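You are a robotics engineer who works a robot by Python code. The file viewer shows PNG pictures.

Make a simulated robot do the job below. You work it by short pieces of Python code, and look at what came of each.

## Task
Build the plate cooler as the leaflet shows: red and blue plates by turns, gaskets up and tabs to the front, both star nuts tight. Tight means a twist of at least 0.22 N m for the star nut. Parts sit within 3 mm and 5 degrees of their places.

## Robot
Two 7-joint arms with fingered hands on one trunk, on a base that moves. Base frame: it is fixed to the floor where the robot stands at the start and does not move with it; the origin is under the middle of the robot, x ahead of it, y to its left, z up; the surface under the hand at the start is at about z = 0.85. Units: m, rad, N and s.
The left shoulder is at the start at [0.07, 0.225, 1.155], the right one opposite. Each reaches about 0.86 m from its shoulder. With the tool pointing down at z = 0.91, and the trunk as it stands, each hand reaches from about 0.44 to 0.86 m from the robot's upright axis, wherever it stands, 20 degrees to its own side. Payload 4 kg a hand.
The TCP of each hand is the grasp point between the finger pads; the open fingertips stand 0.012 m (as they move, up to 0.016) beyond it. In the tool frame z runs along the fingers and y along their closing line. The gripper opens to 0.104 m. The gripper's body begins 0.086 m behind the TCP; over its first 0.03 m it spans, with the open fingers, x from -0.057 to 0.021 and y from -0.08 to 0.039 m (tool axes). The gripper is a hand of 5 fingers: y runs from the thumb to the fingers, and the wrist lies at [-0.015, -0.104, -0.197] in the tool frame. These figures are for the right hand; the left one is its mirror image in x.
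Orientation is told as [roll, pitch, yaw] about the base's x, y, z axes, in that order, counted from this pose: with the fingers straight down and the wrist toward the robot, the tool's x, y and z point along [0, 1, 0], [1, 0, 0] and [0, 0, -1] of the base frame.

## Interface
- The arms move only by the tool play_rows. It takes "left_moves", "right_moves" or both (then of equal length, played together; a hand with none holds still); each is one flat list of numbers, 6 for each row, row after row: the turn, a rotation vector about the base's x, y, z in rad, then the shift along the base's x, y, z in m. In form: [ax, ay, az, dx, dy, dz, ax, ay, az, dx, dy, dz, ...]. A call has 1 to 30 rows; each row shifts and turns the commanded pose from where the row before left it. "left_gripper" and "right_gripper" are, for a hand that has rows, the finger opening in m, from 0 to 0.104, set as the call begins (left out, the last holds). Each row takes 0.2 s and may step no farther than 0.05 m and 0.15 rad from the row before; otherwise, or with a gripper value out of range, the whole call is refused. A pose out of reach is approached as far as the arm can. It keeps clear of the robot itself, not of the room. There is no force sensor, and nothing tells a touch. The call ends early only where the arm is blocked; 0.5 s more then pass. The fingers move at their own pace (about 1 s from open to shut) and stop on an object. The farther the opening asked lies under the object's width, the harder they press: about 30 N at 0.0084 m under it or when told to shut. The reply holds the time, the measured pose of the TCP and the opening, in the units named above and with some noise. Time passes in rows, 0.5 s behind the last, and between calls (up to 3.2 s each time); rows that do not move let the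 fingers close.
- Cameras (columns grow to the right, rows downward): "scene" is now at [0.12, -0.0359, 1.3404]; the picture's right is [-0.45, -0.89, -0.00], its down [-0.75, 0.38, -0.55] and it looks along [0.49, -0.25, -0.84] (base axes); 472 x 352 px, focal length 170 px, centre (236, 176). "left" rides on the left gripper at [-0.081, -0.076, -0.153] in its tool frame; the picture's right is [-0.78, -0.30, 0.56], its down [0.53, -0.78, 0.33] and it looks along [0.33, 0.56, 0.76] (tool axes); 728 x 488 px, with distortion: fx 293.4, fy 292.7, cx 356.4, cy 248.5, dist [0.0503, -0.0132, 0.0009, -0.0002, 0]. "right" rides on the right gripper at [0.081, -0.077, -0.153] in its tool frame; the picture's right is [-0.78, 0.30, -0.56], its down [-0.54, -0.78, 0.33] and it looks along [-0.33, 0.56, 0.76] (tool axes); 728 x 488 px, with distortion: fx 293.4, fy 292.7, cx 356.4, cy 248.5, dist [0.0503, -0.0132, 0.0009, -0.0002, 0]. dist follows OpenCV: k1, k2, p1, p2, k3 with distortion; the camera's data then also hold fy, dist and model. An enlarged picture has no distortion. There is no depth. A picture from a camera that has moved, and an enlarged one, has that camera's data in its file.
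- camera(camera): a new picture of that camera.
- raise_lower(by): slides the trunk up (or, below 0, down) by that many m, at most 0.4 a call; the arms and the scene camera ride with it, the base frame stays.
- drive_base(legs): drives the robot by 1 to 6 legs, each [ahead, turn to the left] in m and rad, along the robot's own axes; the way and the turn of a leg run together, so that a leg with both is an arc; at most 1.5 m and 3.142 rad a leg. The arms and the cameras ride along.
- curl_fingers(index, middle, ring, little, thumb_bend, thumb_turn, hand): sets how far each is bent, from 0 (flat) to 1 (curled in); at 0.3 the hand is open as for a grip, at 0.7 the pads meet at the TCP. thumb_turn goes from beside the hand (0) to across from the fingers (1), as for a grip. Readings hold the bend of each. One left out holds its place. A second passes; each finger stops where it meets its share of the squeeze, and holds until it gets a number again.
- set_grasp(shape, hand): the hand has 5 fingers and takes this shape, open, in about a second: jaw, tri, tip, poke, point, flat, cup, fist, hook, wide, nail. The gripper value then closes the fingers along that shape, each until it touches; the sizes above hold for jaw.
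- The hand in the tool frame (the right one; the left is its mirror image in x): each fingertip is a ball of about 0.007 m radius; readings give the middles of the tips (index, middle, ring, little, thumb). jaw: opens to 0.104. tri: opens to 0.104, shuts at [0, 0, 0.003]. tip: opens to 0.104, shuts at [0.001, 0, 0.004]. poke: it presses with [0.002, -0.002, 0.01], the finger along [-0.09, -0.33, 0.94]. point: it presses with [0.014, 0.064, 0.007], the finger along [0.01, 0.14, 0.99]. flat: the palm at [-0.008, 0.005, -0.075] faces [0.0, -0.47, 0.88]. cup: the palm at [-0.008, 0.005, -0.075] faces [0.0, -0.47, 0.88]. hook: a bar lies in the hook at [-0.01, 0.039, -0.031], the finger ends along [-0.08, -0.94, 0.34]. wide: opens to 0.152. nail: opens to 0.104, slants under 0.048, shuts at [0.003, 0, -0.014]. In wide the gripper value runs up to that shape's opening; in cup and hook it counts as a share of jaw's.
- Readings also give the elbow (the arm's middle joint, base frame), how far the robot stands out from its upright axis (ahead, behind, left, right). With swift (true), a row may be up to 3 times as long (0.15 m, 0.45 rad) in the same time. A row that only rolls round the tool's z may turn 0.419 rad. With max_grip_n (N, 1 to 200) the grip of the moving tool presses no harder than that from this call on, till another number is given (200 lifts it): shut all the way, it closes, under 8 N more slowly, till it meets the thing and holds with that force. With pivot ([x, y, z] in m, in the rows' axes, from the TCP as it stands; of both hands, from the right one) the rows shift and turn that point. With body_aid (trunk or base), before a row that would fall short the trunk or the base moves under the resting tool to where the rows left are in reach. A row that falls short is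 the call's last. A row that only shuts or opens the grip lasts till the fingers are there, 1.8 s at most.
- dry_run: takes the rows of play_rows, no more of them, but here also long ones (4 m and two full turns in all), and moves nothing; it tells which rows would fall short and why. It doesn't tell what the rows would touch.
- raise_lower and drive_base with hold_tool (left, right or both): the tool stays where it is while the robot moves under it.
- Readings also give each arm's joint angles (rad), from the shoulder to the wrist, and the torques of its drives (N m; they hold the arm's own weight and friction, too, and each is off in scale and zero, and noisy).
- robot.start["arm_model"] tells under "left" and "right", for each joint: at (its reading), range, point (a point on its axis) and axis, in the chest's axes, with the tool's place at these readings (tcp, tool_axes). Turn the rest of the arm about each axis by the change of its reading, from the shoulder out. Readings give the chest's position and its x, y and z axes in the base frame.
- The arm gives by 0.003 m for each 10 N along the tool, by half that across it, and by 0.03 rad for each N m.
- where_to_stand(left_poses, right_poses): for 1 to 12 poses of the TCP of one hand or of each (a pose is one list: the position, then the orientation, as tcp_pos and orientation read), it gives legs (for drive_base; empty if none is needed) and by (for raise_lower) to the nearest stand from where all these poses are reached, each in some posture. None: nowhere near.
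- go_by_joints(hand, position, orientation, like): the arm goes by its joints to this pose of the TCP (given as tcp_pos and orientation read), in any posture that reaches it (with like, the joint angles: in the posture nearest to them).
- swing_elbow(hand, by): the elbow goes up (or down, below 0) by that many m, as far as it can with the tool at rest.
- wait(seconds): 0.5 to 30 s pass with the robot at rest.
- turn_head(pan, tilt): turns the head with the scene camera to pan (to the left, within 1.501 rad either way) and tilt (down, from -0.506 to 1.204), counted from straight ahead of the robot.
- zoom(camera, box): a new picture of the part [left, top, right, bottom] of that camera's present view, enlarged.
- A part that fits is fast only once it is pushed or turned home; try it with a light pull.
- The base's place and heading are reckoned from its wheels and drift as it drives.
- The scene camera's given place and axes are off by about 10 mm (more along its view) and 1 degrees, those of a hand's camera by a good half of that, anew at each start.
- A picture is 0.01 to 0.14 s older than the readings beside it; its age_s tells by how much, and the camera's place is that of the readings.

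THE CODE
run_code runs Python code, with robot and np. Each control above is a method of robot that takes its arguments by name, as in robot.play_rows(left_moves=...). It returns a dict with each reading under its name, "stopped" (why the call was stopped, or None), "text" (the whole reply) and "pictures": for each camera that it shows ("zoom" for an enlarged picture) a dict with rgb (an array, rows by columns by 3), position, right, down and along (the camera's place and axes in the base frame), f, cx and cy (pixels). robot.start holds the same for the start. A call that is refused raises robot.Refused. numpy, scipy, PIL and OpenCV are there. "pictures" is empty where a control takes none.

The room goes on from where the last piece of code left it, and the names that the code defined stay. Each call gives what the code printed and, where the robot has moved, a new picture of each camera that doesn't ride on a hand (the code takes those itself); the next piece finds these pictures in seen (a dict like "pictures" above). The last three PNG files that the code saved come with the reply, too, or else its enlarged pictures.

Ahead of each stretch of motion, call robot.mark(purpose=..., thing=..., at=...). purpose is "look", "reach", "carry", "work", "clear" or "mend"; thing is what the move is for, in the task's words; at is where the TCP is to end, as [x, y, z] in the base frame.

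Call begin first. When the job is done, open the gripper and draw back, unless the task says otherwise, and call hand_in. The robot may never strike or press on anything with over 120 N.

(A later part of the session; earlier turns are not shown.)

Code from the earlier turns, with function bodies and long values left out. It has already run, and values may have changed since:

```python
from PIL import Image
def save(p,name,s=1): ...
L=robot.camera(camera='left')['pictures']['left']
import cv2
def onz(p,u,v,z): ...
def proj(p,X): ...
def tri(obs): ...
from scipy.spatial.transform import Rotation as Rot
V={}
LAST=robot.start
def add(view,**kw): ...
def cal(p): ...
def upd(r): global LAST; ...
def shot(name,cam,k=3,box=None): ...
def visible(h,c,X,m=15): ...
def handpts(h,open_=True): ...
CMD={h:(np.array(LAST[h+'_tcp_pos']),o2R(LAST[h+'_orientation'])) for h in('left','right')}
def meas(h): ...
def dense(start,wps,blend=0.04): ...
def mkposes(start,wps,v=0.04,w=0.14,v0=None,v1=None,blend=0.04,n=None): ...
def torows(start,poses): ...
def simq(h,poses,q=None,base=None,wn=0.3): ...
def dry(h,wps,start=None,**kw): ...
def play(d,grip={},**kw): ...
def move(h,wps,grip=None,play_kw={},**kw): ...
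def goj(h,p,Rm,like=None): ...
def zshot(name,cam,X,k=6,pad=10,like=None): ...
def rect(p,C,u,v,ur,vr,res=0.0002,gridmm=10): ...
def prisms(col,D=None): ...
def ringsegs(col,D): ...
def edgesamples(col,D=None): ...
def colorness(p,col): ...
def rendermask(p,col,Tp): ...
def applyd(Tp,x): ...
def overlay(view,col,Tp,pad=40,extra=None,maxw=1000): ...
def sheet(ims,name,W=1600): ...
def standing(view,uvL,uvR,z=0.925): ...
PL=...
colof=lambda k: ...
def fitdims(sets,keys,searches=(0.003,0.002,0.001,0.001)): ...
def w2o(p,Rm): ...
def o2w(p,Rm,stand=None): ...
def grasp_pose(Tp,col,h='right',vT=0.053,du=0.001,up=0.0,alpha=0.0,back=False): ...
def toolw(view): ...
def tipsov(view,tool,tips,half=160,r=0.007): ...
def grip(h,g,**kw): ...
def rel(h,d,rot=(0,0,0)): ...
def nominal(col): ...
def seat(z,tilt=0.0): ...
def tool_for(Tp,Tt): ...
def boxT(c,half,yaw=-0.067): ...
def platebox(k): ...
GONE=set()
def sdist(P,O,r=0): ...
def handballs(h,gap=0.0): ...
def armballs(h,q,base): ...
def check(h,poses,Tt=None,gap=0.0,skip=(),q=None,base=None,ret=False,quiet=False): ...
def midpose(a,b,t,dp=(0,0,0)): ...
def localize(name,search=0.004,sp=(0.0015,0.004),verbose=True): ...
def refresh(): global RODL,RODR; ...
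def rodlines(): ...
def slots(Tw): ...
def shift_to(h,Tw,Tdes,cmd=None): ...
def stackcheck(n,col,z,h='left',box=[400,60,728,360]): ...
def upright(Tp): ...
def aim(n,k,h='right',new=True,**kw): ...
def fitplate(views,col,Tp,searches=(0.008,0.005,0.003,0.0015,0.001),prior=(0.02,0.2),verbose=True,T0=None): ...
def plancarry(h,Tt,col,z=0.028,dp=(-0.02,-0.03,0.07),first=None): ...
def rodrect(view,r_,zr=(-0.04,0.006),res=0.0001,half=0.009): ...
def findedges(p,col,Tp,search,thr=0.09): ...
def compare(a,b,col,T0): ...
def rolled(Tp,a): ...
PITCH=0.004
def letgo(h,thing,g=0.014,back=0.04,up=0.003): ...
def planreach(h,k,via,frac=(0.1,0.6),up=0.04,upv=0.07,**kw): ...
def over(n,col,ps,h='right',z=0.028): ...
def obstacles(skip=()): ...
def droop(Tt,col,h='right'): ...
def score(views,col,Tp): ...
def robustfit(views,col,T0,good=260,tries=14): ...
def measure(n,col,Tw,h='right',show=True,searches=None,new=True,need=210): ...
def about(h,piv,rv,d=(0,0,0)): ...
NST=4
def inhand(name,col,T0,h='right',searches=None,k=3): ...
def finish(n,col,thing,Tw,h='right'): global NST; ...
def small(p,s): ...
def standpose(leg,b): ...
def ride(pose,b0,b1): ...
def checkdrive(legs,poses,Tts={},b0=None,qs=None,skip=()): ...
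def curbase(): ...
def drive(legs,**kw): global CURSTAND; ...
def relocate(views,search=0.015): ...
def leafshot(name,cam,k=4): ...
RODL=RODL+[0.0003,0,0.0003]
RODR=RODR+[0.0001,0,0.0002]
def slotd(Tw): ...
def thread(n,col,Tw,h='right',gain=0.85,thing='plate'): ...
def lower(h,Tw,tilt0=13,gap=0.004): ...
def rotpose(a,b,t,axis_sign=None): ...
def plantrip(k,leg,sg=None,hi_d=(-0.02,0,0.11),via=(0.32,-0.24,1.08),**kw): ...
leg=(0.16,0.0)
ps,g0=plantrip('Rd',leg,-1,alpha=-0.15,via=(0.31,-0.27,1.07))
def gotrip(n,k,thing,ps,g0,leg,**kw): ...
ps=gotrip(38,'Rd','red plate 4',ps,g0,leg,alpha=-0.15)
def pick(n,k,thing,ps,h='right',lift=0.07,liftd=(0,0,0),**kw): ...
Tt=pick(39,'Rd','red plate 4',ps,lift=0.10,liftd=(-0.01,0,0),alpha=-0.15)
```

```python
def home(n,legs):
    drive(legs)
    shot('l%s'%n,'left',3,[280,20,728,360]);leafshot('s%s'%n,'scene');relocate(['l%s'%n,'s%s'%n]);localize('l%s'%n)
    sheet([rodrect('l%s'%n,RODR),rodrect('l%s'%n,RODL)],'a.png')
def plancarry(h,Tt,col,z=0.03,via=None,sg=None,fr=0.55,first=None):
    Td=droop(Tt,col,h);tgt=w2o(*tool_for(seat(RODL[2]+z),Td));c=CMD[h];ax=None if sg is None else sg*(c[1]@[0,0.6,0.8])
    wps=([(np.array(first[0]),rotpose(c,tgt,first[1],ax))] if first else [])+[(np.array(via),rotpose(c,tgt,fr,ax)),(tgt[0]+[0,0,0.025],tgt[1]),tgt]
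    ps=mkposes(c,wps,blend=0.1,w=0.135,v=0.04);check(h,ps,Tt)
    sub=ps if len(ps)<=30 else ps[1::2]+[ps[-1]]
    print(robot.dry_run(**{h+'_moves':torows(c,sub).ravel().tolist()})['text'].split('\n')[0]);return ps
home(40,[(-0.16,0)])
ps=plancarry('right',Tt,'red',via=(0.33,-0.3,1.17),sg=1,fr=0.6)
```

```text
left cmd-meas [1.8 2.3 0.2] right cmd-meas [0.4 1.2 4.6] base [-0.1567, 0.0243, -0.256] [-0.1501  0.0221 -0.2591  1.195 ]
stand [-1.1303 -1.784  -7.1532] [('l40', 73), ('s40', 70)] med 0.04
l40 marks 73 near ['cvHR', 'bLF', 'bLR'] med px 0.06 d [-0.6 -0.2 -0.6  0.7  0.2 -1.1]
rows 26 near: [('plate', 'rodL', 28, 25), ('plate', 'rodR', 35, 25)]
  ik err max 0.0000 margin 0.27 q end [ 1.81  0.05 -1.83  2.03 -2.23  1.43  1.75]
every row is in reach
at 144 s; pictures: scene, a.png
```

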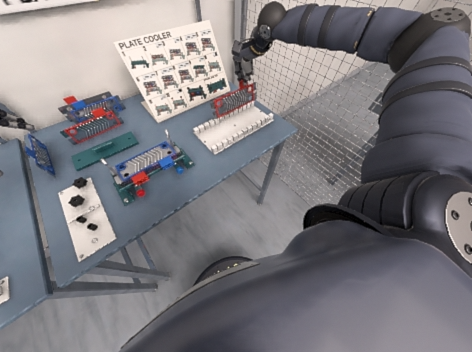

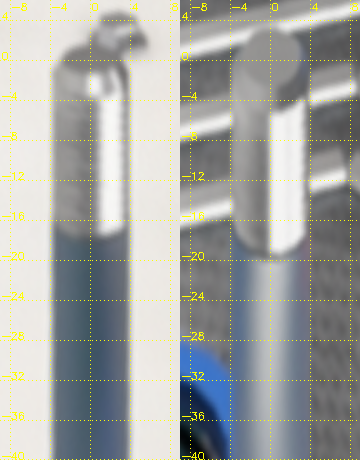

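```python
_drive=drive
def drive(legs,**kw):
    r=_drive(legs,**kw)
    for h in CMD:
        p,Rm=meas(h);CMD[h]=(0.4*CMD[h][0]+0.6*p,Rot.from_rotvec(0.6*Rot.from_matrix(Rm@CMD[h][1].T).as_rotvec()).as_matrix()@CMD[h][1])
    return r
def tiltof(Tw):return float(np.clip(np.arcsin(Tw[0][2,1]),0.0,0.09))
def over(n,col,ps,h='right',z=0.03,z2=0.008):
    play({h:ps})
    Tw=measure(n,col,seat(RODL[2]+z),h,show=False)
    assert np.linalg.norm(Tw[1]-seat(RODL[2]+z)[1])<0.025
    D=seat(RODL[2]+z2,tiltof(Tw)*0.7)
    move(h,[shift_to(h,Tw,D)],v=0.02,w=0.06)
    return measure('%sb'%n,col,D,h)
def thread(n,col,Tw,h='right',gain=0.85):
    tl_=tiltof(Tw);z0=min(RODL[2]+0.003,Tw[1][2])
    def tgt(z):
        D=seat(z,tl_);D=(D[0],D[1]+(1-gain)*(Tw[1]-D[1])*[1,1,0]);return shift_to(h,Tw,D)
    move(h,[tgt(z0),tgt(RODL[2]-0.014)],v=0.006,v0=0.004,v1=0.006,blend=0.002)
    T_=measure(n,col,seat(RODL[2]-0.014,tl_),h)
    for i in range(3):
        dL,dR_=slotd(T_);stuck=[d[2]>-0.003 for d in(dL,dR_)]
        if not any(stuck):return T_
        assert not all(stuck),'both ends rest on the tips'
        d,piv,sg=(dL,RODR,-1) if stuck[0] else (dR_,RODL,1)
        print('  end rests on its tip; swing',d)
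        a=about(h,piv,[0,0,sg*0.75*d[1]/0.188],-seat(0)[0][:,0]*0.7*(dL[0]+dR_[0])/2+[0,0,-0.002])
        play({h:[a,a]})
        T_=measure('%s%s'%(n,'cde'[i]),col,T_,h)
    dL,dR_=slotd(T_);assert max(dL[2],dR_[2])<-0.003
    return T_
CMD['right']=(CMD['right'][0]+[-0.002,-0.001,-0.003],CMD['right'][1])
ps=plancarry('right',Tt,'red',via=(0.33,-0.3,1.17),sg=1,fr=0.6)
Tw=over(41,'red',ps)
```

```text
rows 26 near: [('plate', 'rodL', 28, 25), ('plate', 'rodR', 35, 25)]
  ik err max 0.0000 margin 0.27 q end [ 1.81  0.05 -1.83  2.03 -2.23  1.43  1.75]
every row is in reach
right rows 26 p [ 0.3433 -0.0153  1.0407] err [-1.  -1.1 -1.2] [ 0.004  0.004 -0.001] gap 0.0 q [1.752, 0.066, -1.78, 2.025, -2.26, 1.477, 1.714]
["right joints allow a turn about the tool's z of: [2.793, -1.047]"]
r41 marks 15 near [] med px 0.09 d [-0.4  0.   0.4  1.2 -1.4  0.3]
l41 marks 73 near ['cvHR', 'bLF', 'bLR'] med px 0.07 d [-0.9 -0.4  0.5 -0.9  1.9  0.1]
inliers 393 L du 1.23 dv 4.21 dz 25.1 | R du 1.48 dv -3.96 dz 15.3 | tilt deg 8.2
TCP in plate [46.3219 53.6953  1.5062] rot [0.66 2.97 8.45]
right rows 3 p [ 0.344  -0.0108  1.0233] err [-1.8  1.9  0.4] [ 0.001 -0.003 -0.003] gap 0.0 q [1.724, -0.014, -1.861, 1.993, -2.365, 1.555, 1.799]
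["right joints allow a turn about the tool's z of: [0.873, -0.698]"]
r41b marks 21 near [] med px 0.15 d [-0.2 -1.1 -0.1  2.1 -1.   1.4]
l41b marks 73 near ['cvHR', 'bLF', 'bLR'] med px 0.07 d [-1.3 -0.9 -0.3  0.5  1.7 -0.3]
inliers 410 L du 2.28 dv 0.27 dz 11.0 | R du 2.12 dv -0.33 dz 9.7 | tilt deg 3.8
TCP in plate [45.9252 52.8687  1.19  ] rot [0.37 2.68 8.94]
at 151 s; pictures: scene, a.png
```

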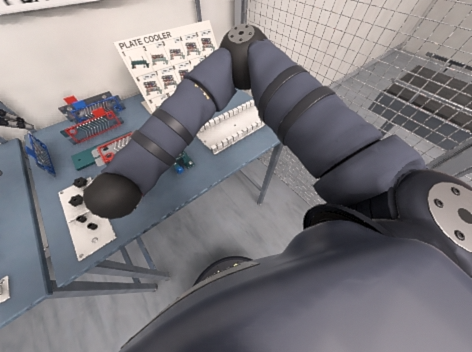

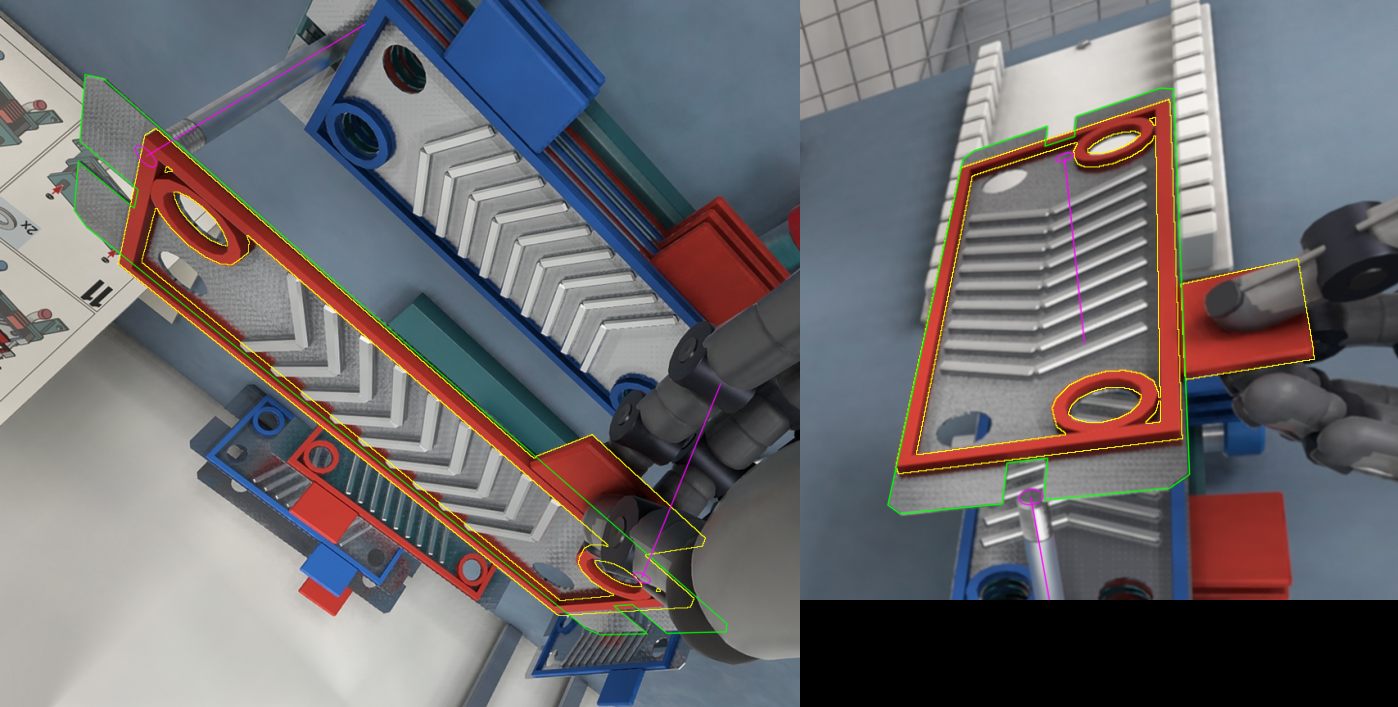

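```python
Tw=thread(42,'red',Tw)
finish(43,'red','red plate 4',Tw)
leg=(0.17,0.8)
ps,g0=plantrip('Be',leg,None,hi_d=(-0.05,-0.02,0.13),via=(0.32,-0.12,1.09))
```

```text
right rows 5 p [ 0.3433 -0.014   1.0001] err [-2.5  0.4  1.9] [ 0.006 -0.002 -0.001] gap 0.0 q [1.679, -0.023, -1.909, 1.981, -2.423, 1.545, 1.826]
["right joints allow a turn about the tool's z of: [0.873, -0.698]"]
r42 marks 19 near [] med px 0.11 d [-1.5 -0.7  0.7  0.7 -3.2  0.6]
l42 marks 73 near ['cvHR', 'bLF', 'bLR'] med px 0.08 d [-1.3 -0.6 -0.5  0.8  1.5 -0.4]
inliers 401 L du -0.22 dv 0.15 dz -16.8 | R du -0.19 dv 0.29 dz -8.6 | tilt deg 3.9
TCP in plate [45.607  53.2853  1.3855] rot [0.12 3.11 6.14]
tilt 14.0 clear 0.00537126733047873 every row is in reach
right rows 5 p [ 0.3464 -0.015   0.9656] err [-1.3 -0.5  0.5] [ 0.004 -0.003  0.   ] gap 0.0 q [1.628, 0.016, -1.88, 1.918, -2.3, 1.431, 1.745]
["right joints allow a turn about the tool's z of: [1.222, -0.873]"]
right rows 1 p [ 0.3455 -0.014   0.9673] err [-2.2  0.5  2.2] [ 0.004 -0.005 -0.   ] gap 0.0134 q [1.63, 0.016, -1.878, 1.916, -2.299, 1.431, 1.744]
["right joints allow a turn about the tool's z of: [1.222, -0.873]"]
tips [[0.0062, 0.013, 0.0044], [-0.0116, 0.0103, 0.0033], [-0.0282, 0.015, 0.0001], [-0.0432, 0.0165, -0.0126], [-0.0004, -0.0135, 0.0024]] bend [0.65, 0.68, 0.65, 0.65, 0.65, 1.0]
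right rows 3 p [ 0.3053 -0.0119  0.9665] err [-2.4  0.3  1.4] [ 0.002 -0.004 -0.   ] gap 0.0133 q [1.621, 0.003, -1.876, 2.035, -2.313, 1.524, 1.838]
["right joints allow a turn about the tool's z of: [1.047, -0.873]"]
l43 marks 15 near ['bLF', 'bLR'] med px 0.12 d [-0.6 -0.3 -0.6  1.4  0.4  0.1]
fit red n [283] med mm 0.08 inl 253 c [ 0.3931 -0.066   0.9392] u [0.0694 0.9976 0.0046] v [-0.9976  0.0694 -0.0007]
L du 2.01 dv 0.36 dz -68.2 | R du 1.85 dv 1.14 dz -69.3 | tilt deg -0.0
z over base mm 24.883811223352815
rows 21 near: [('hand', 'tabs1', 31, 0)]
  ik err max 0.0000 margin 0.24 q end [ 1.7   0.86 -1.56  1.51 -1.26  1.08  2.76]
P0 [ 0.3757 -0.3213  1.0686] every row is in reach
drive near: [] left ends [0.35 0.59 1.08]
rows 6 near: [('hand', 'Bet', 13, 5), ('hand', 'Be', 17, 5)]
  ik err max 0.0000 margin 0.29 q end [ 1.48  0.73 -1.61  1.23 -1.23  0.9   2.5 ]
at 156 s; pictures: scene, a.png, b.png
```

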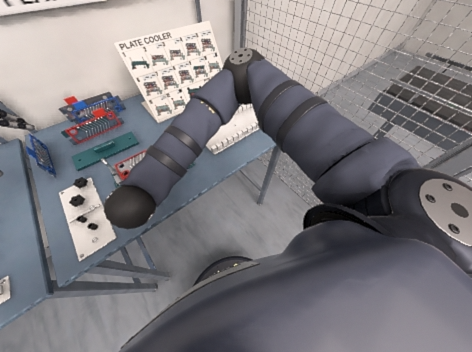

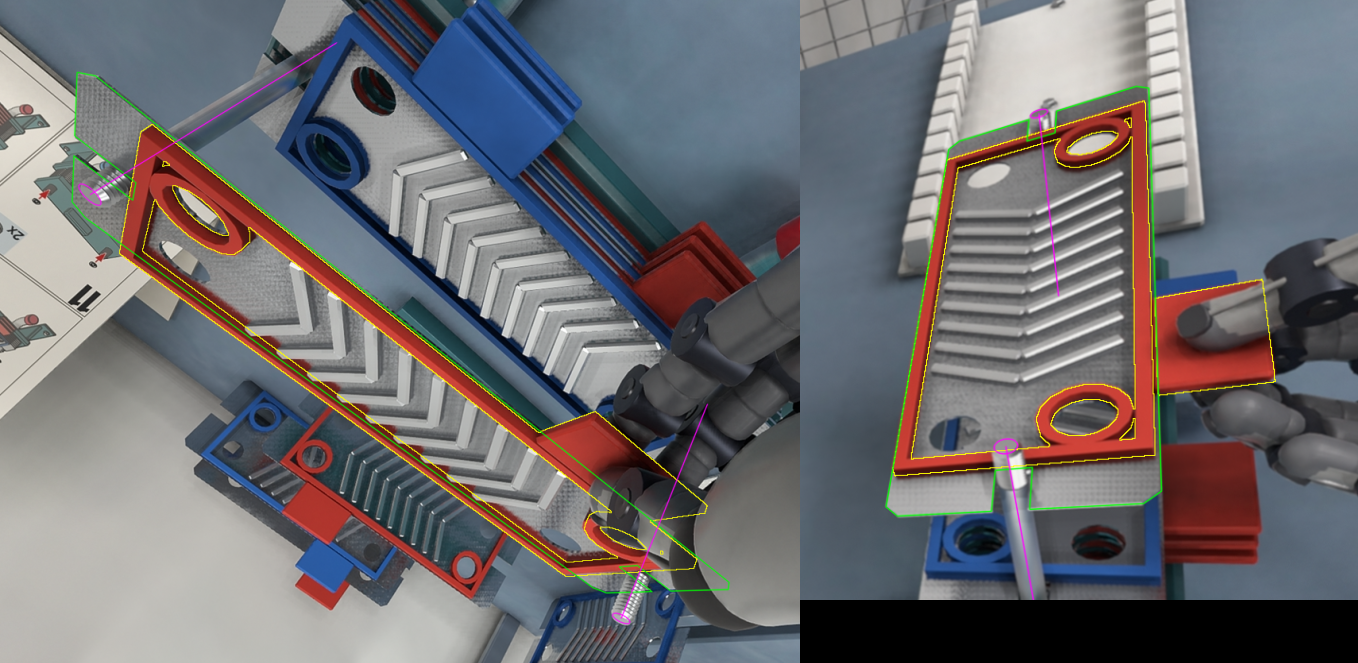

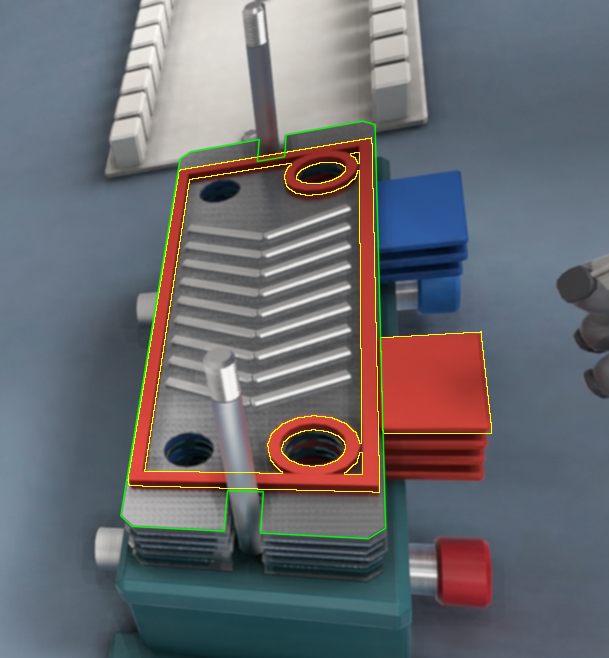

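```python
robot.mark(purpose='look',thing='room for the left hand',at=CMD['right'][0].tolist())
r=upd(robot.turn_head(pan=0.45,tilt=0.8))
p=shot('s44','scene',2,[0,0,472,280]);q=cal(p);im=p['rgb'].copy();b0=curbase()
for z,colr in((None,(255,0,255)),(0.86,(0,255,0))):
    P=np.array([ride(CMD['left'],b0,standpose([(leg[0]*t,leg[1]*t*1.15)],b0))[0] for t in np.linspace(0,1,12)])
    if z:P[:,2]=z
    cv2.polylines(im,[proj(q,P).astype(np.int32)],False,colr,1)
Image.fromarray(im).save('a.png')
```

```text
at 158 s; pictures: scene, a.png
```

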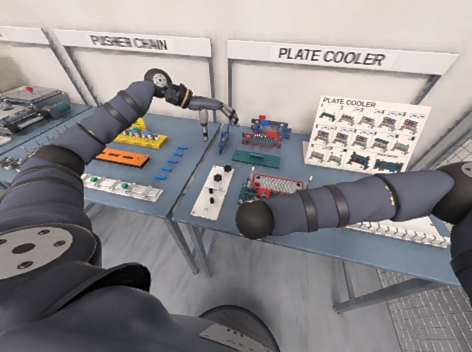

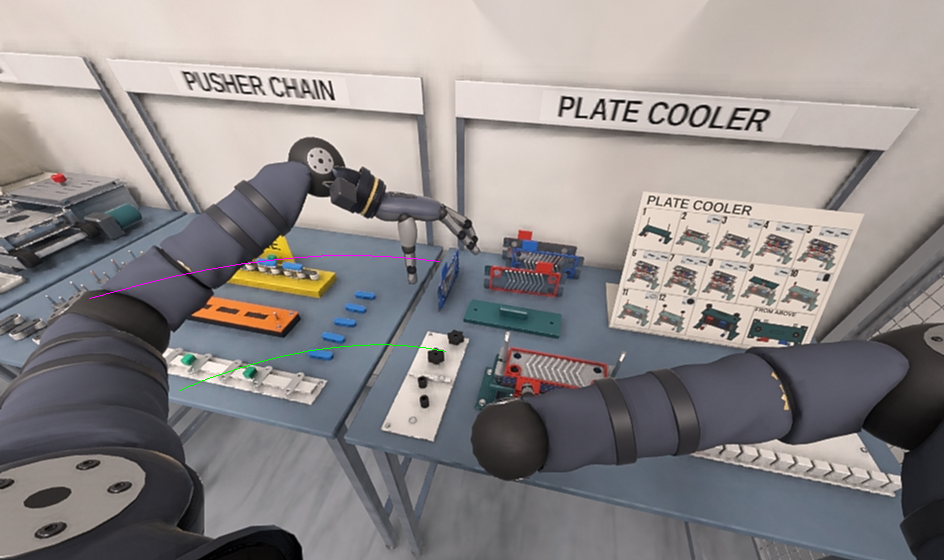

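```python
print('legs',onz(q,418,553,0.0),onz(q,392,545,0.0),onz(q,735,555,0.0))
print('sign R bottom',tri([(q,886,150),(cal(V['r0']),1487,372)]),'sign R top',tri([(q,918,108),(cal(V['r0']),1600,293)]))
print('sign L',tri([(q,456,116),(cal(L|{'cam':'left','stand':0}),167/1.5,237/1.5)]))
r=upd(robot.turn_head(pan=-0.4,tilt=0.85))
ps=gotrip(45,'Be','blue plate 4',ps,g0,leg)
```

```text
legs [0.2752 0.2489 0.    ] [0.2845 0.3498 0.    ] [ 0.4624 -0.8945  0.    ]
sign R bottom (array([ 0.8745, -0.6801,  1.1975]), [0.0006448052849785903, 0.0006448052849783951]) sign R top (array([ 0.8802, -0.6823,  1.2667]), [0.0007543122414683122, 0.0007543122414680541])
sign L (array([0.9404, 0.2209, 1.1961]), [0.0020430788673969275, 0.002043078867397068])
right rows 21 p [ 0.375  -0.322   1.0685] err [-0.7 -0.7 -0.1] [ 0.004  0.003 -0.002] gap 0.033 q [1.337, 0.792, -0.998, 1.515, -1.553, 1.349, 2.812]
["right joints allow a turn about the tool's z of: [0.175, -1.396]"]
left cmd-meas [ 1.7  4.6 -0. ] right cmd-meas [ 0.1  1.5 -0.1] base [0.0118, 0.0501, 0.556] [0.0119 0.0477 0.5575 1.1979]
stand [  0.9877  -4.6871 -10.5376] [('s45', 29), ('r45', 1)] med 0.03
rows 6 near: [('hand', 'Bet', 13, 5), ('hand', 'Be', 17, 5)]
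  ik err max 0.0000 margin 0.24 q end [ 1.25  0.73 -1.22  1.26 -1.5   1.06  2.57]
every row is in reach
at 167 s; pictures: scene, b.png
```

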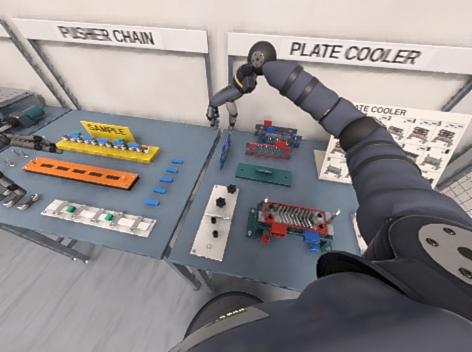

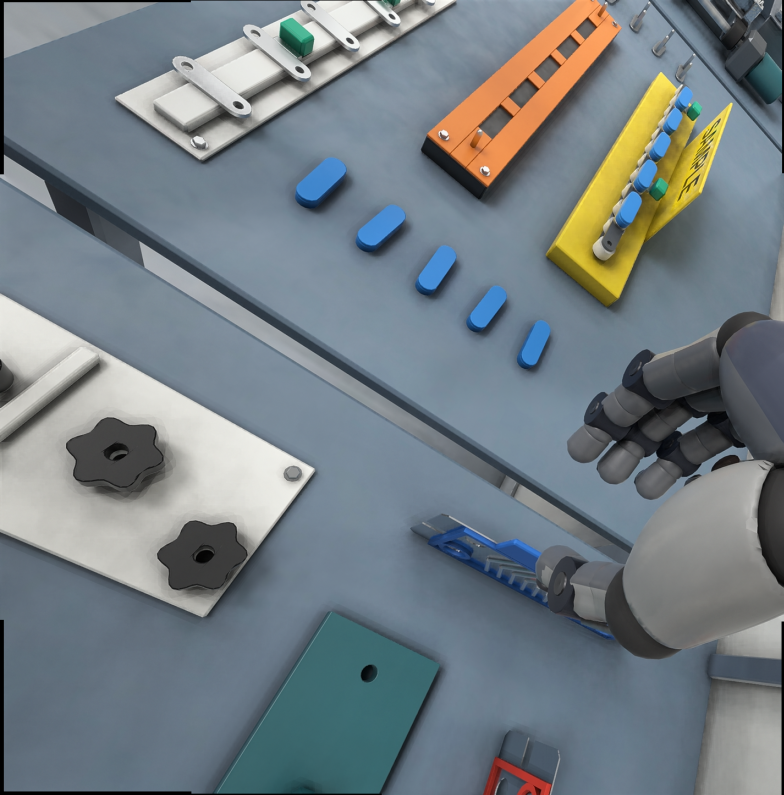

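```python
add('r45',nut1=(204/0.55,555/0.55,2.5),nut2=(117/0.55,452/0.55,2.5),tr1=(293/0.55,473/0.55,2))
Tt=pick(46,'Be','blue plate 4',ps,lift=0.07,liftd=(-0.01,0,0))
c=CMD['right'];back=(c[0]+[-0.10,-0.04,0.13],c[1])
ps=mkposes(c,[back],v=0.045);q1=check('right',ps,Tt)
checkdrive([(-0.17,-0.8)],{'right':back,'left':CMD['left']},{'right':Tt},qs={'right':q1})
print(robot.dry_run(right_moves=torows(c,ps).ravel().tolist())['text'].split('\n')[0])
```

```text
right rows 5 p [0.6743 0.2115 0.9803] err [0.9 0.7 1.7] [-0.002  0.002  0.004] gap 0.033 q [1.229, 0.7, -1.035, 1.269, -1.595, 1.218, 2.602]
["right joints allow a turn about the tool's z of: [0.175, -1.047]"]
fit blue n [109] med mm 0.06 inl 98 c [0.7214 0.1986 0.886 ] u [ 0.9987 -0.0514 -0.0002] v [0.0002 0.0002 1.    ]
map diff [ 0.8477 -0.22    0.4168] to go (tool) [-0.6234 -1.5169 40.2836] rot [ 0.0452 -0.0464 -0.224 ] tool-cmd [0.3299 1.422  0.6997]
right rows 3 p [0.6713 0.2087 0.9381] err [-2.6 -0.5 -0.2] [-0.003  0.001 -0.002] gap 0.033 q [1.159, 0.702, -1.045, 1.264, -1.613, 1.148, 2.576]
["right joints allow a turn about the tool's z of: [0.175, -0.873]"]
right rows 1 p [0.6713 0.2085 0.9381] err [-2.6 -0.7 -0.2] [-0.003  0.001 -0.002] gap 0.0022 q [1.159, 0.702, -1.045, 1.264, -1.613, 1.147, 2.576]
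["right joints allow a turn about the tool's z of: [0.175, -0.873]"]
tips [[0.0059, 0.0054, 0.0033], [-0.0114, 0.0052, 0.0041], [-0.0282, 0.0007, -0.0012], [-0.0437, 0.0031, -0.0118], [0.0005, -0.0082, 0.0028]] bend [0.71, 0.7, 0.71, 0.71, 0.68, 1.0]
right rows 4 p [0.6636 0.209  1.0078] err [-0.3 -0.2 -0.5] [-0.003  0.003 -0.002] gap 0.0004 q [1.267, 0.721, -1.025, 1.328, -1.595, 1.26, 2.67]
["right joints allow a turn about the tool's z of: [0.175, -1.047]"]
[[0.0056, 0.0054, 0.0033], [-0.0093, 0.0067, 0.0038], [-0.0285, -0.0004, 0.0004], [-0.0425, 0.0012, -0.0122], [-0.0001, -0.0072, 0.0002]]
inliers 151 TCP in plate [-45.6045  50.5402   0.7479] rot [ 7.54  4.15 -0.32]
rows 6 near: []
  ik err max 0.0000 margin 0.02 q end [ 1.77  0.96 -1.41  1.74 -1.3   1.23  2.98]
drive near: [('right', 'plate', 'rodR', 44, 0.67)] left ends [0.47 0.17 1.08]
every row is in reach
at 172 s; pictures: scene, a.png
```

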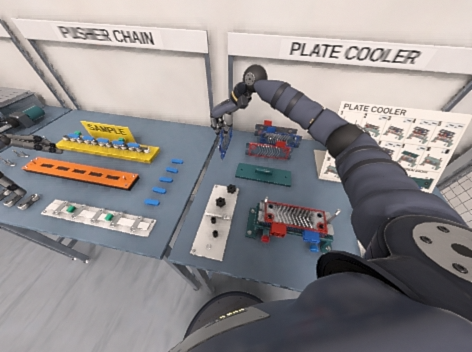

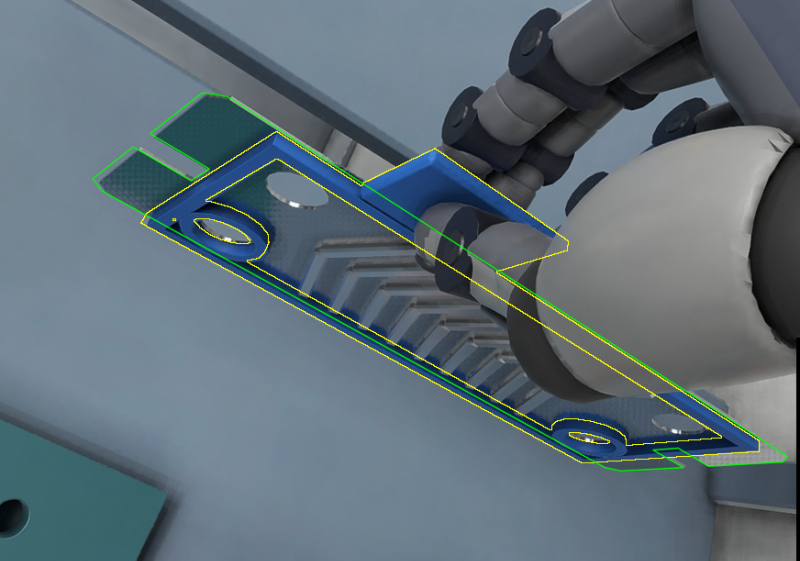

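```python
back=(c[0]+[-0.10,-0.04,0.135],Rot.from_rotvec([0,0,0.45]).as_matrix()@c[1])
ps=mkposes(c,[(c[0]+[-0.02,-0.01,0.06],c[1]),back],v=0.045,blend=0.08);q1=check('right',ps,Tt)
checkdrive([(-0.17,-0.8)],{'right':back,'left':CMD['left']},{'right':Tt},qs={'right':q1})
play({'right':ps})
home(47,[(-0.17,-0.8)])
print(CMD['right'][0])
ps=plancarry('right',Tt,'blue',via=(0.33,-0.2,1.14),fr=0.6)
```

```text
rows 7 near: []
  ik err max 0.0000 margin 0.28 q end [ 1.68  0.86 -1.28  1.53 -1.1   1.44  2.46]
drive near: [('right', 'plate', 'rodR', 50, 0.67)] left ends [0.47 0.17 1.08]
right rows 7 p [0.5639 0.1695 1.1451] err [0.  0.3 1.8] [-0.001 -0.005 -0.004] gap 0.0 q [1.44, 0.78, -0.908, 1.539, -1.292, 1.616, 2.539]
["right joints allow a turn about the tool's z of: [0.349, -1.745]"]
left cmd-meas [1.1 1.7 0.3] right cmd-meas [ 0.8 -0.2 -1.6] base [-0.1472, 0.0175, -0.248] [-0.1518  0.0194 -0.2442  1.1972]
stand [ 0.376  -1.4265 -7.8836] [('l47', 73), ('s47', 50)] med 0.04
l47 marks 73 near ['cvHR', 'bLF', 'bLR'] med px 0.06 d [-0.5 -0.3 -0.4 -1.2  0.   0.5]
[ 0.3206 -0.2928  1.1443]
rows 20 near: [('plate', 'rodL', 28, 19), ('plate', 'rodR', 33, 19)]
  ik err max 0.0000 margin 0.27 q end [ 1.76  0.35 -1.9   2.23 -2.48  1.41  1.83]
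every row is in reach
at 177 s; pictures: scene, a.png
```

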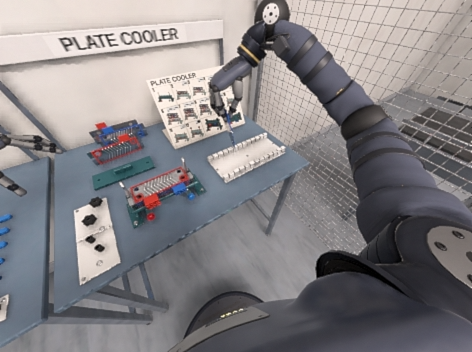

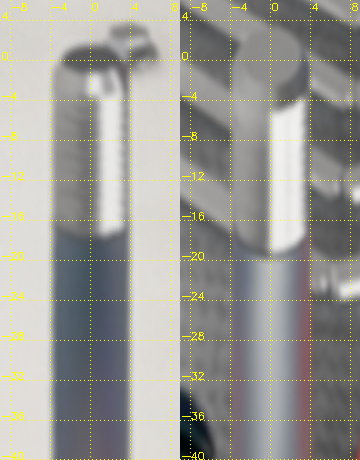

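```python
Tw=over(48,'blue',ps,z2=0.010)
```

```text
right rows 20 p [ 0.3412 -0.1052  1.0386] err [0.4 0.8 0.1] [ 0.002 -0.004  0.003] gap 0.0002 q [1.506, 0.403, -1.681, 2.234, -2.576, 1.553, 1.627]
["right joints allow a turn about the tool's z of: [3.316, -1.571]"]
r48 marks 38 near ['cvHR'] med px 0.16 d [-0.2  0.2  0.   0.4 -0.8 -0.1]
l48 marks 73 near ['cvHR', 'bLF', 'bLR'] med px 0.06 d [-0.7 -0.2 -0.5 -0.9 -0.1  0.4]
inliers 277 L du 3.48 dv 6.47 dz 40.2 | R du 4.40 dv -4.93 dz 23.3 | tilt deg 3.0
TCP in plate [-45.9413  52.5176   0.9118] rot [-0.04 -0.4   5.99]
right rows 3 p [ 0.3381 -0.1069  1.0194] err [-0.5 -0.2 -0.5] [-0.001  0.002  0.005] gap 0.0002 q [1.482, 0.323, -1.744, 2.19, -2.627, 1.665, 1.66]
["right joints allow a turn about the tool's z of: [3.491, -1.396]"]
r48b marks 46 near ['cvHR'] med px 0.16 d [-0.9 -0.6  0.4  1.6 -0.  -0.5]
l48b marks 73 near ['cvHR', 'bLF', 'bLR'] med px 0.06 d [-0.7 -0.  -0.3 -1.1  0.3  0.2]
inliers 338 L du 1.95 dv 0.46 dz 9.6 | R du 1.79 dv -0.27 dz 8.1 | tilt deg 2.1
TCP in plate [-47.0711  52.3842   0.79  ] rot [ 0.14 -0.56  6.35]
at 182 s; pictures: scene, a.png
```

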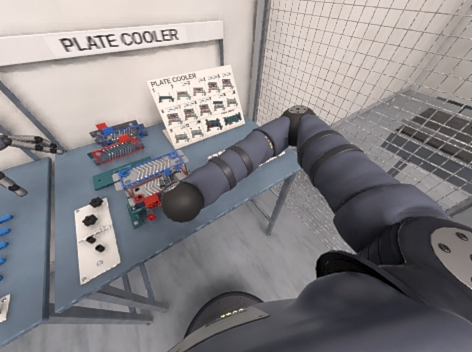

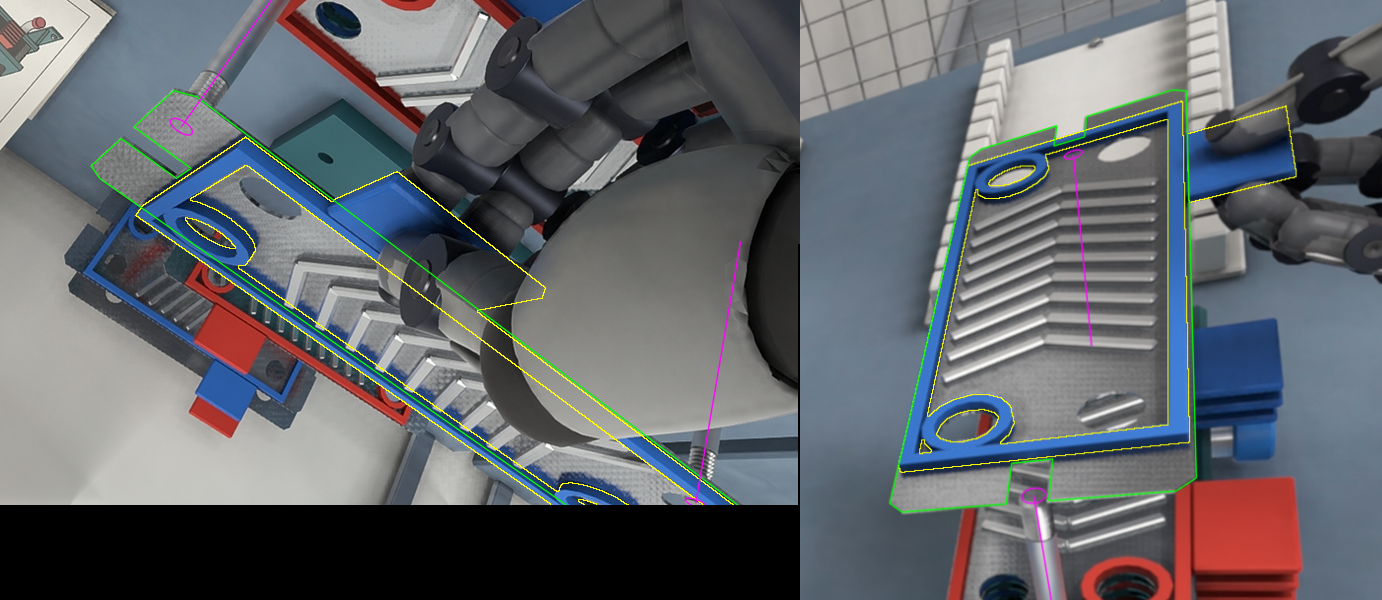

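```python
Tw=thread(49,'blue',Tw)
finish(50,'blue','blue plate 4',Tw)
leg=(0.15,0.5)
ps,g0=plantrip('Re',leg,-1,hi_d=(-0.04,0,0.14),via=(0.31,-0.25,1.08))
```

```text
right rows 4 p [ 0.3387 -0.1073  0.9971] err [ 0.3  0.7 -0.1] [ 0.001 -0.    -0.   ] gap 0.0002 q [1.442, 0.316, -1.787, 2.169, -2.688, 1.656, 1.679]
["right joints allow a turn about the tool's z of: [0.524, -1.222]"]
r49 marks 42 near [] med px 0.16 d [-0.6 -0.5 -0.5  1.7 -0.6  0. ]
l49 marks 73 near ['cvHR', 'bLF', 'bLR'] med px 0.06 d [-0.6 -0.1 -0.3 -1.1  0.2  0.4]
inliers 321 L du 1.15 dv 0.28 dz -19.8 | R du 1.06 dv 0.73 dz -15.0 | tilt deg 6.0
TCP in plate [-47.5627  52.4592   0.233 ] rot [-3.87 -0.72  4.73]
tilt 16.0 clear 0.0063527420738518445 every row is in reach
right rows 4 p [ 0.3401 -0.1083  0.97  ] err [-0.5  1.2 -0.5] [0.002 0.003 0.005] gap 0.0002 q [1.442, 0.34, -1.74, 2.114, -2.494, 1.564, 1.614]
["right joints allow a turn about the tool's z of: [3.316, -1.571]"]
right rows 1 p [ 0.3399 -0.1081  0.9728] err [-0.7  1.4  2.3] [ 0.005 -0.001  0.002] gap 0.0131 q [1.443, 0.342, -1.737, 2.114, -2.494, 1.562, 1.614]
["right joints allow a turn about the tool's z of: [3.316, -1.571]"]
tips [[0.0062, 0.0126, 0.0035], [-0.0106, 0.0107, 0.0034], [-0.0274, 0.0141, 0.0002], [-0.0436, 0.015, -0.0129], [-0.0006, -0.0139, 0.0023]] bend [0.66, 0.68, 0.65, 0.65, 0.65, 1.0]
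right rows 3 p [ 0.3013 -0.107   0.9696] err [ 0.6  0.3 -0.9] [0.002 0.001 0.003] gap 0.0134 q [1.419, 0.34, -1.752, 2.234, -2.522, 1.662, 1.693]
["right joints allow a turn about the tool's z of: [3.316, -1.396]"]
l50 marks 19 near ['bLF', 'bLR'] med px 0.10 d [-0.3 -0.  -0.5 -0.6 -0.2  0.3]
fit blue n [279] med mm 0.09 inl 224 c [ 0.3932 -0.0663  0.9432] u [ 0.0604  0.9982 -0.004 ] v [-0.9982  0.0604  0.0035]
L du 1.65 dv 1.09 dz -65.0 | R du 1.49 dv 0.17 dz -64.5 | tilt deg 0.2
z over base mm 28.87869903288387
rows 21 near: [('hand', 'tabs-1', 31, 0)]
  ik err max 0.0000 margin 0.17 q end [ 1.84  0.7  -1.74  1.5  -1.94  1.28 -2.03]
P0 [ 0.4382 -0.366   1.0785] every row is in reach
drive near: [] left ends [0.48 0.45 1.08]
rows 6 near: [('hand', 'Ret', 13, 5), ('hand', 'Re', 17, 5)]
  ik err max 0.0000 margin 0.76 q end [ 1.58  0.63 -1.79  1.31 -2.1   1.03 -1.99]
at 187 s; pictures: scene, a.png, b.png
```

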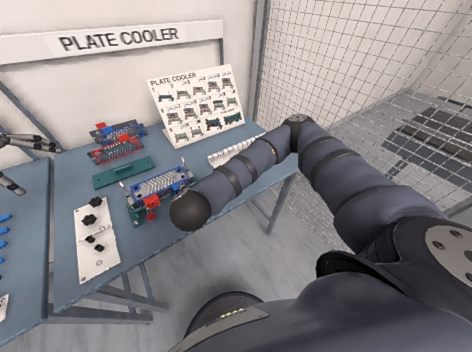

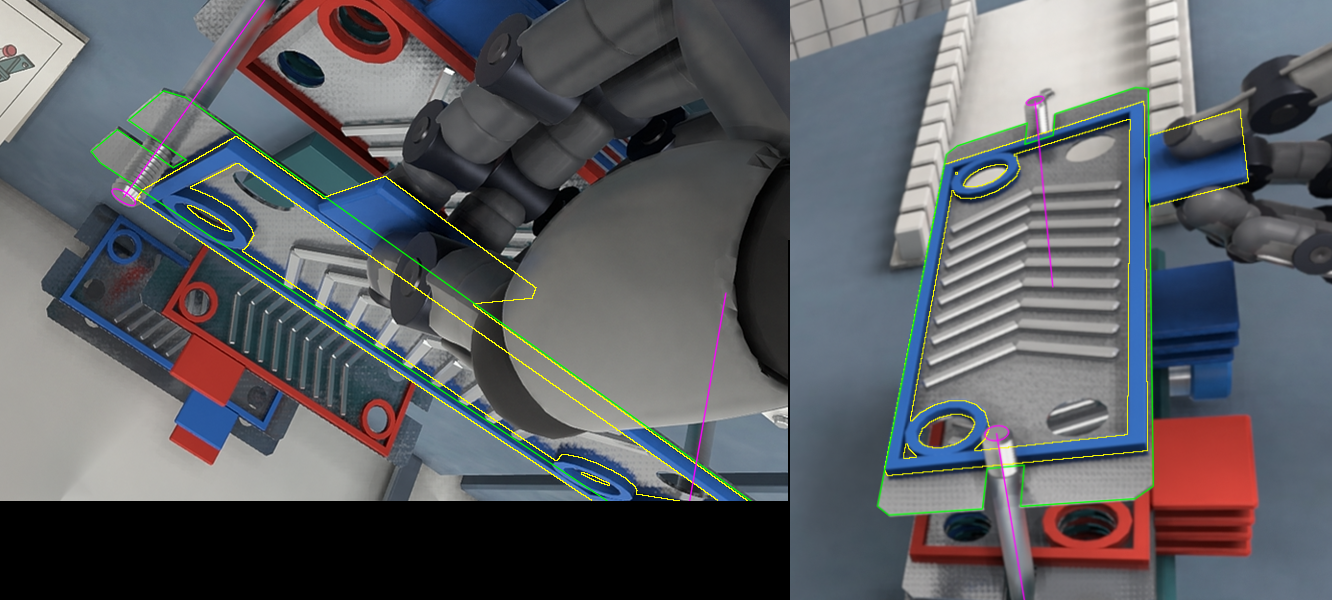

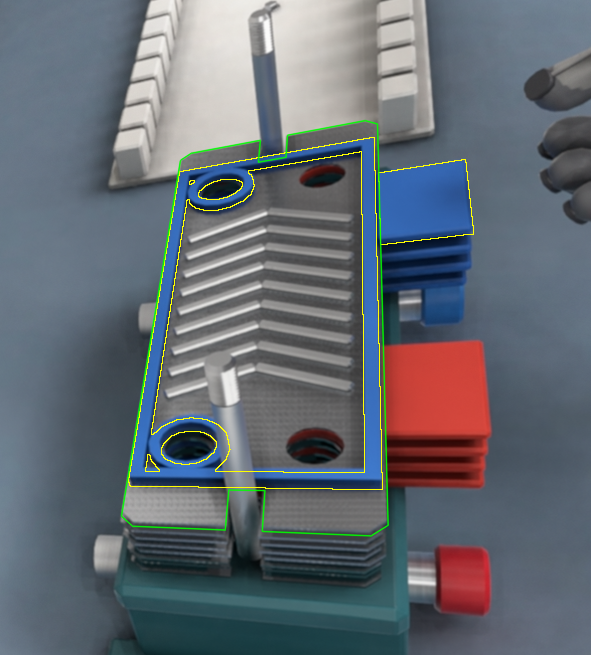

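```python
ps=gotrip(51,'Re','red plate 5',ps,g0,leg)
shot('r51w','right',3,[0,0,728,330]);V['r51w']['d']=V['r51']['d'].copy();sheet([small(V['r51w'],0.8)],'a.png')
```

```text
right rows 21 p [ 0.4384 -0.3664  1.0773] err [ 0.2 -0.4 -1.2] [-0.002  0.005 -0.001] gap 0.0336 q [1.939, 0.681, -1.89, 1.492, -1.857, 1.206, -2.002]
["right joints allow a turn about the tool's z of: [1.745, -0.698]"]
left cmd-meas [ 0.7  0.3 -0.3] right cmd-meas [-0.7 -0.6  1.8] base [-0.0024, 0.0185, 0.255] [-0.0026  0.0219  0.2557  1.1954]
stand [  0.2257  -4.2163 -11.9798] [('s51', 69), ('r51', 13)] med 0.04
rows 6 near: [('hand', 'Ret', 13, 5), ('hand', 'Re', 17, 5)]
  ik err max 0.0000 margin 0.71 q end [ 1.6   0.62 -1.81  1.3  -2.09  1.02 -1.99]
every row is in reach
at 194 s; pictures: scene, b.png, a.png
```

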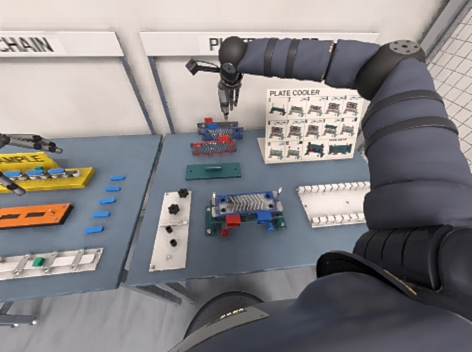

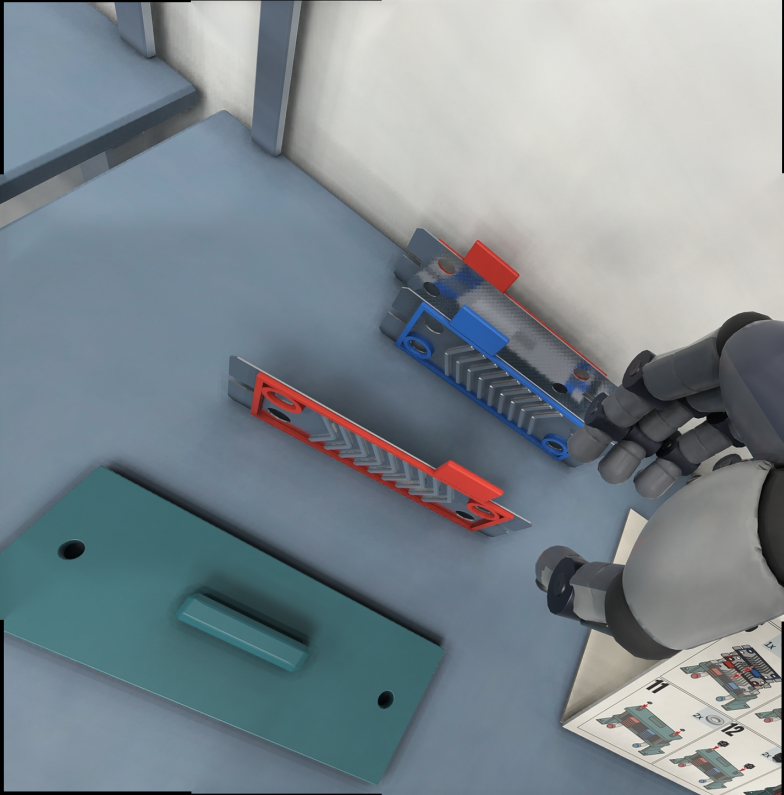

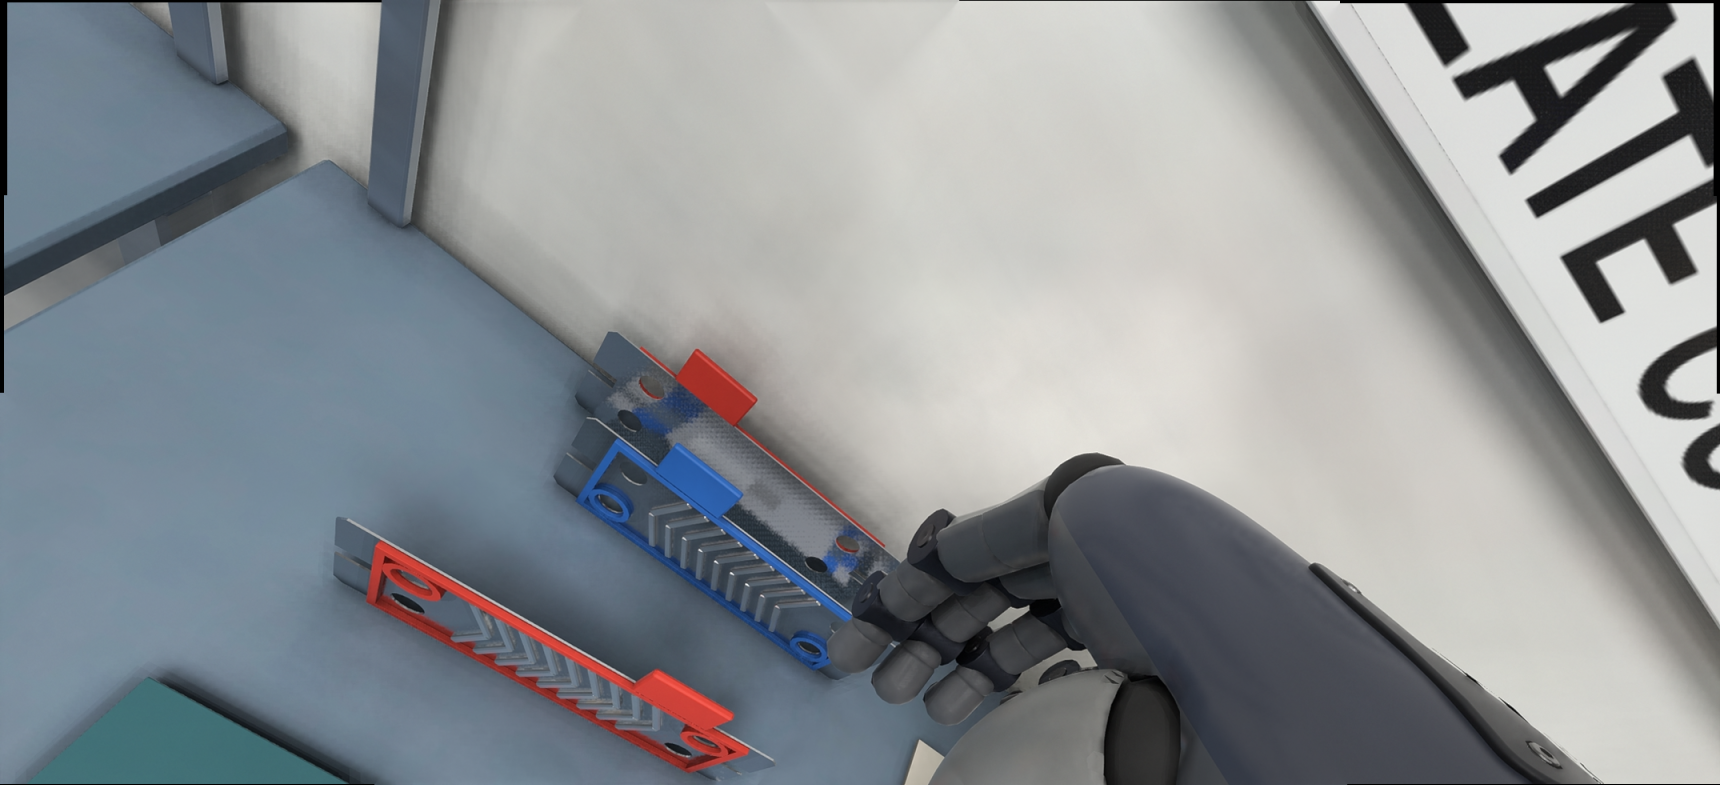

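```python
Xb=np.array([[x,y,z] for x in(0.75,0.92) for y in(-0.2,-0.65) for z in(0.85,1.05)])
zshot('l51','left',Xb,k=6);shot('l51w','left',3,[280,0,728,330]);localize('l51w');V['l51']['d']=V['l51w']['d'].copy()
save(V['l51'],'a.png');zshot('l50z','left',Xb,k=6) if False else None
p=cal(V['l50']) 
q=cal(V['l47']);uv=proj(q,Xb);print(uv.min(0),uv.max(0))
Image.fromarray(cv2.resize(V['l2']['rgb'][380:660,200:480],None,fx=3,fy=3,interpolation=cv2.INTER_CUBIC)).save('b.png')
```

```text
l51w marks 15 near ['cvHL', 'cvHR', 'bLR'] med px 0.12 d [-1.1  1.4 -0.1 -0.3 -0.1 -0.8]
[-72.3701  76.3905] [388.2866 607.5707]
at 194 s; pictures: a.png, b.png
```

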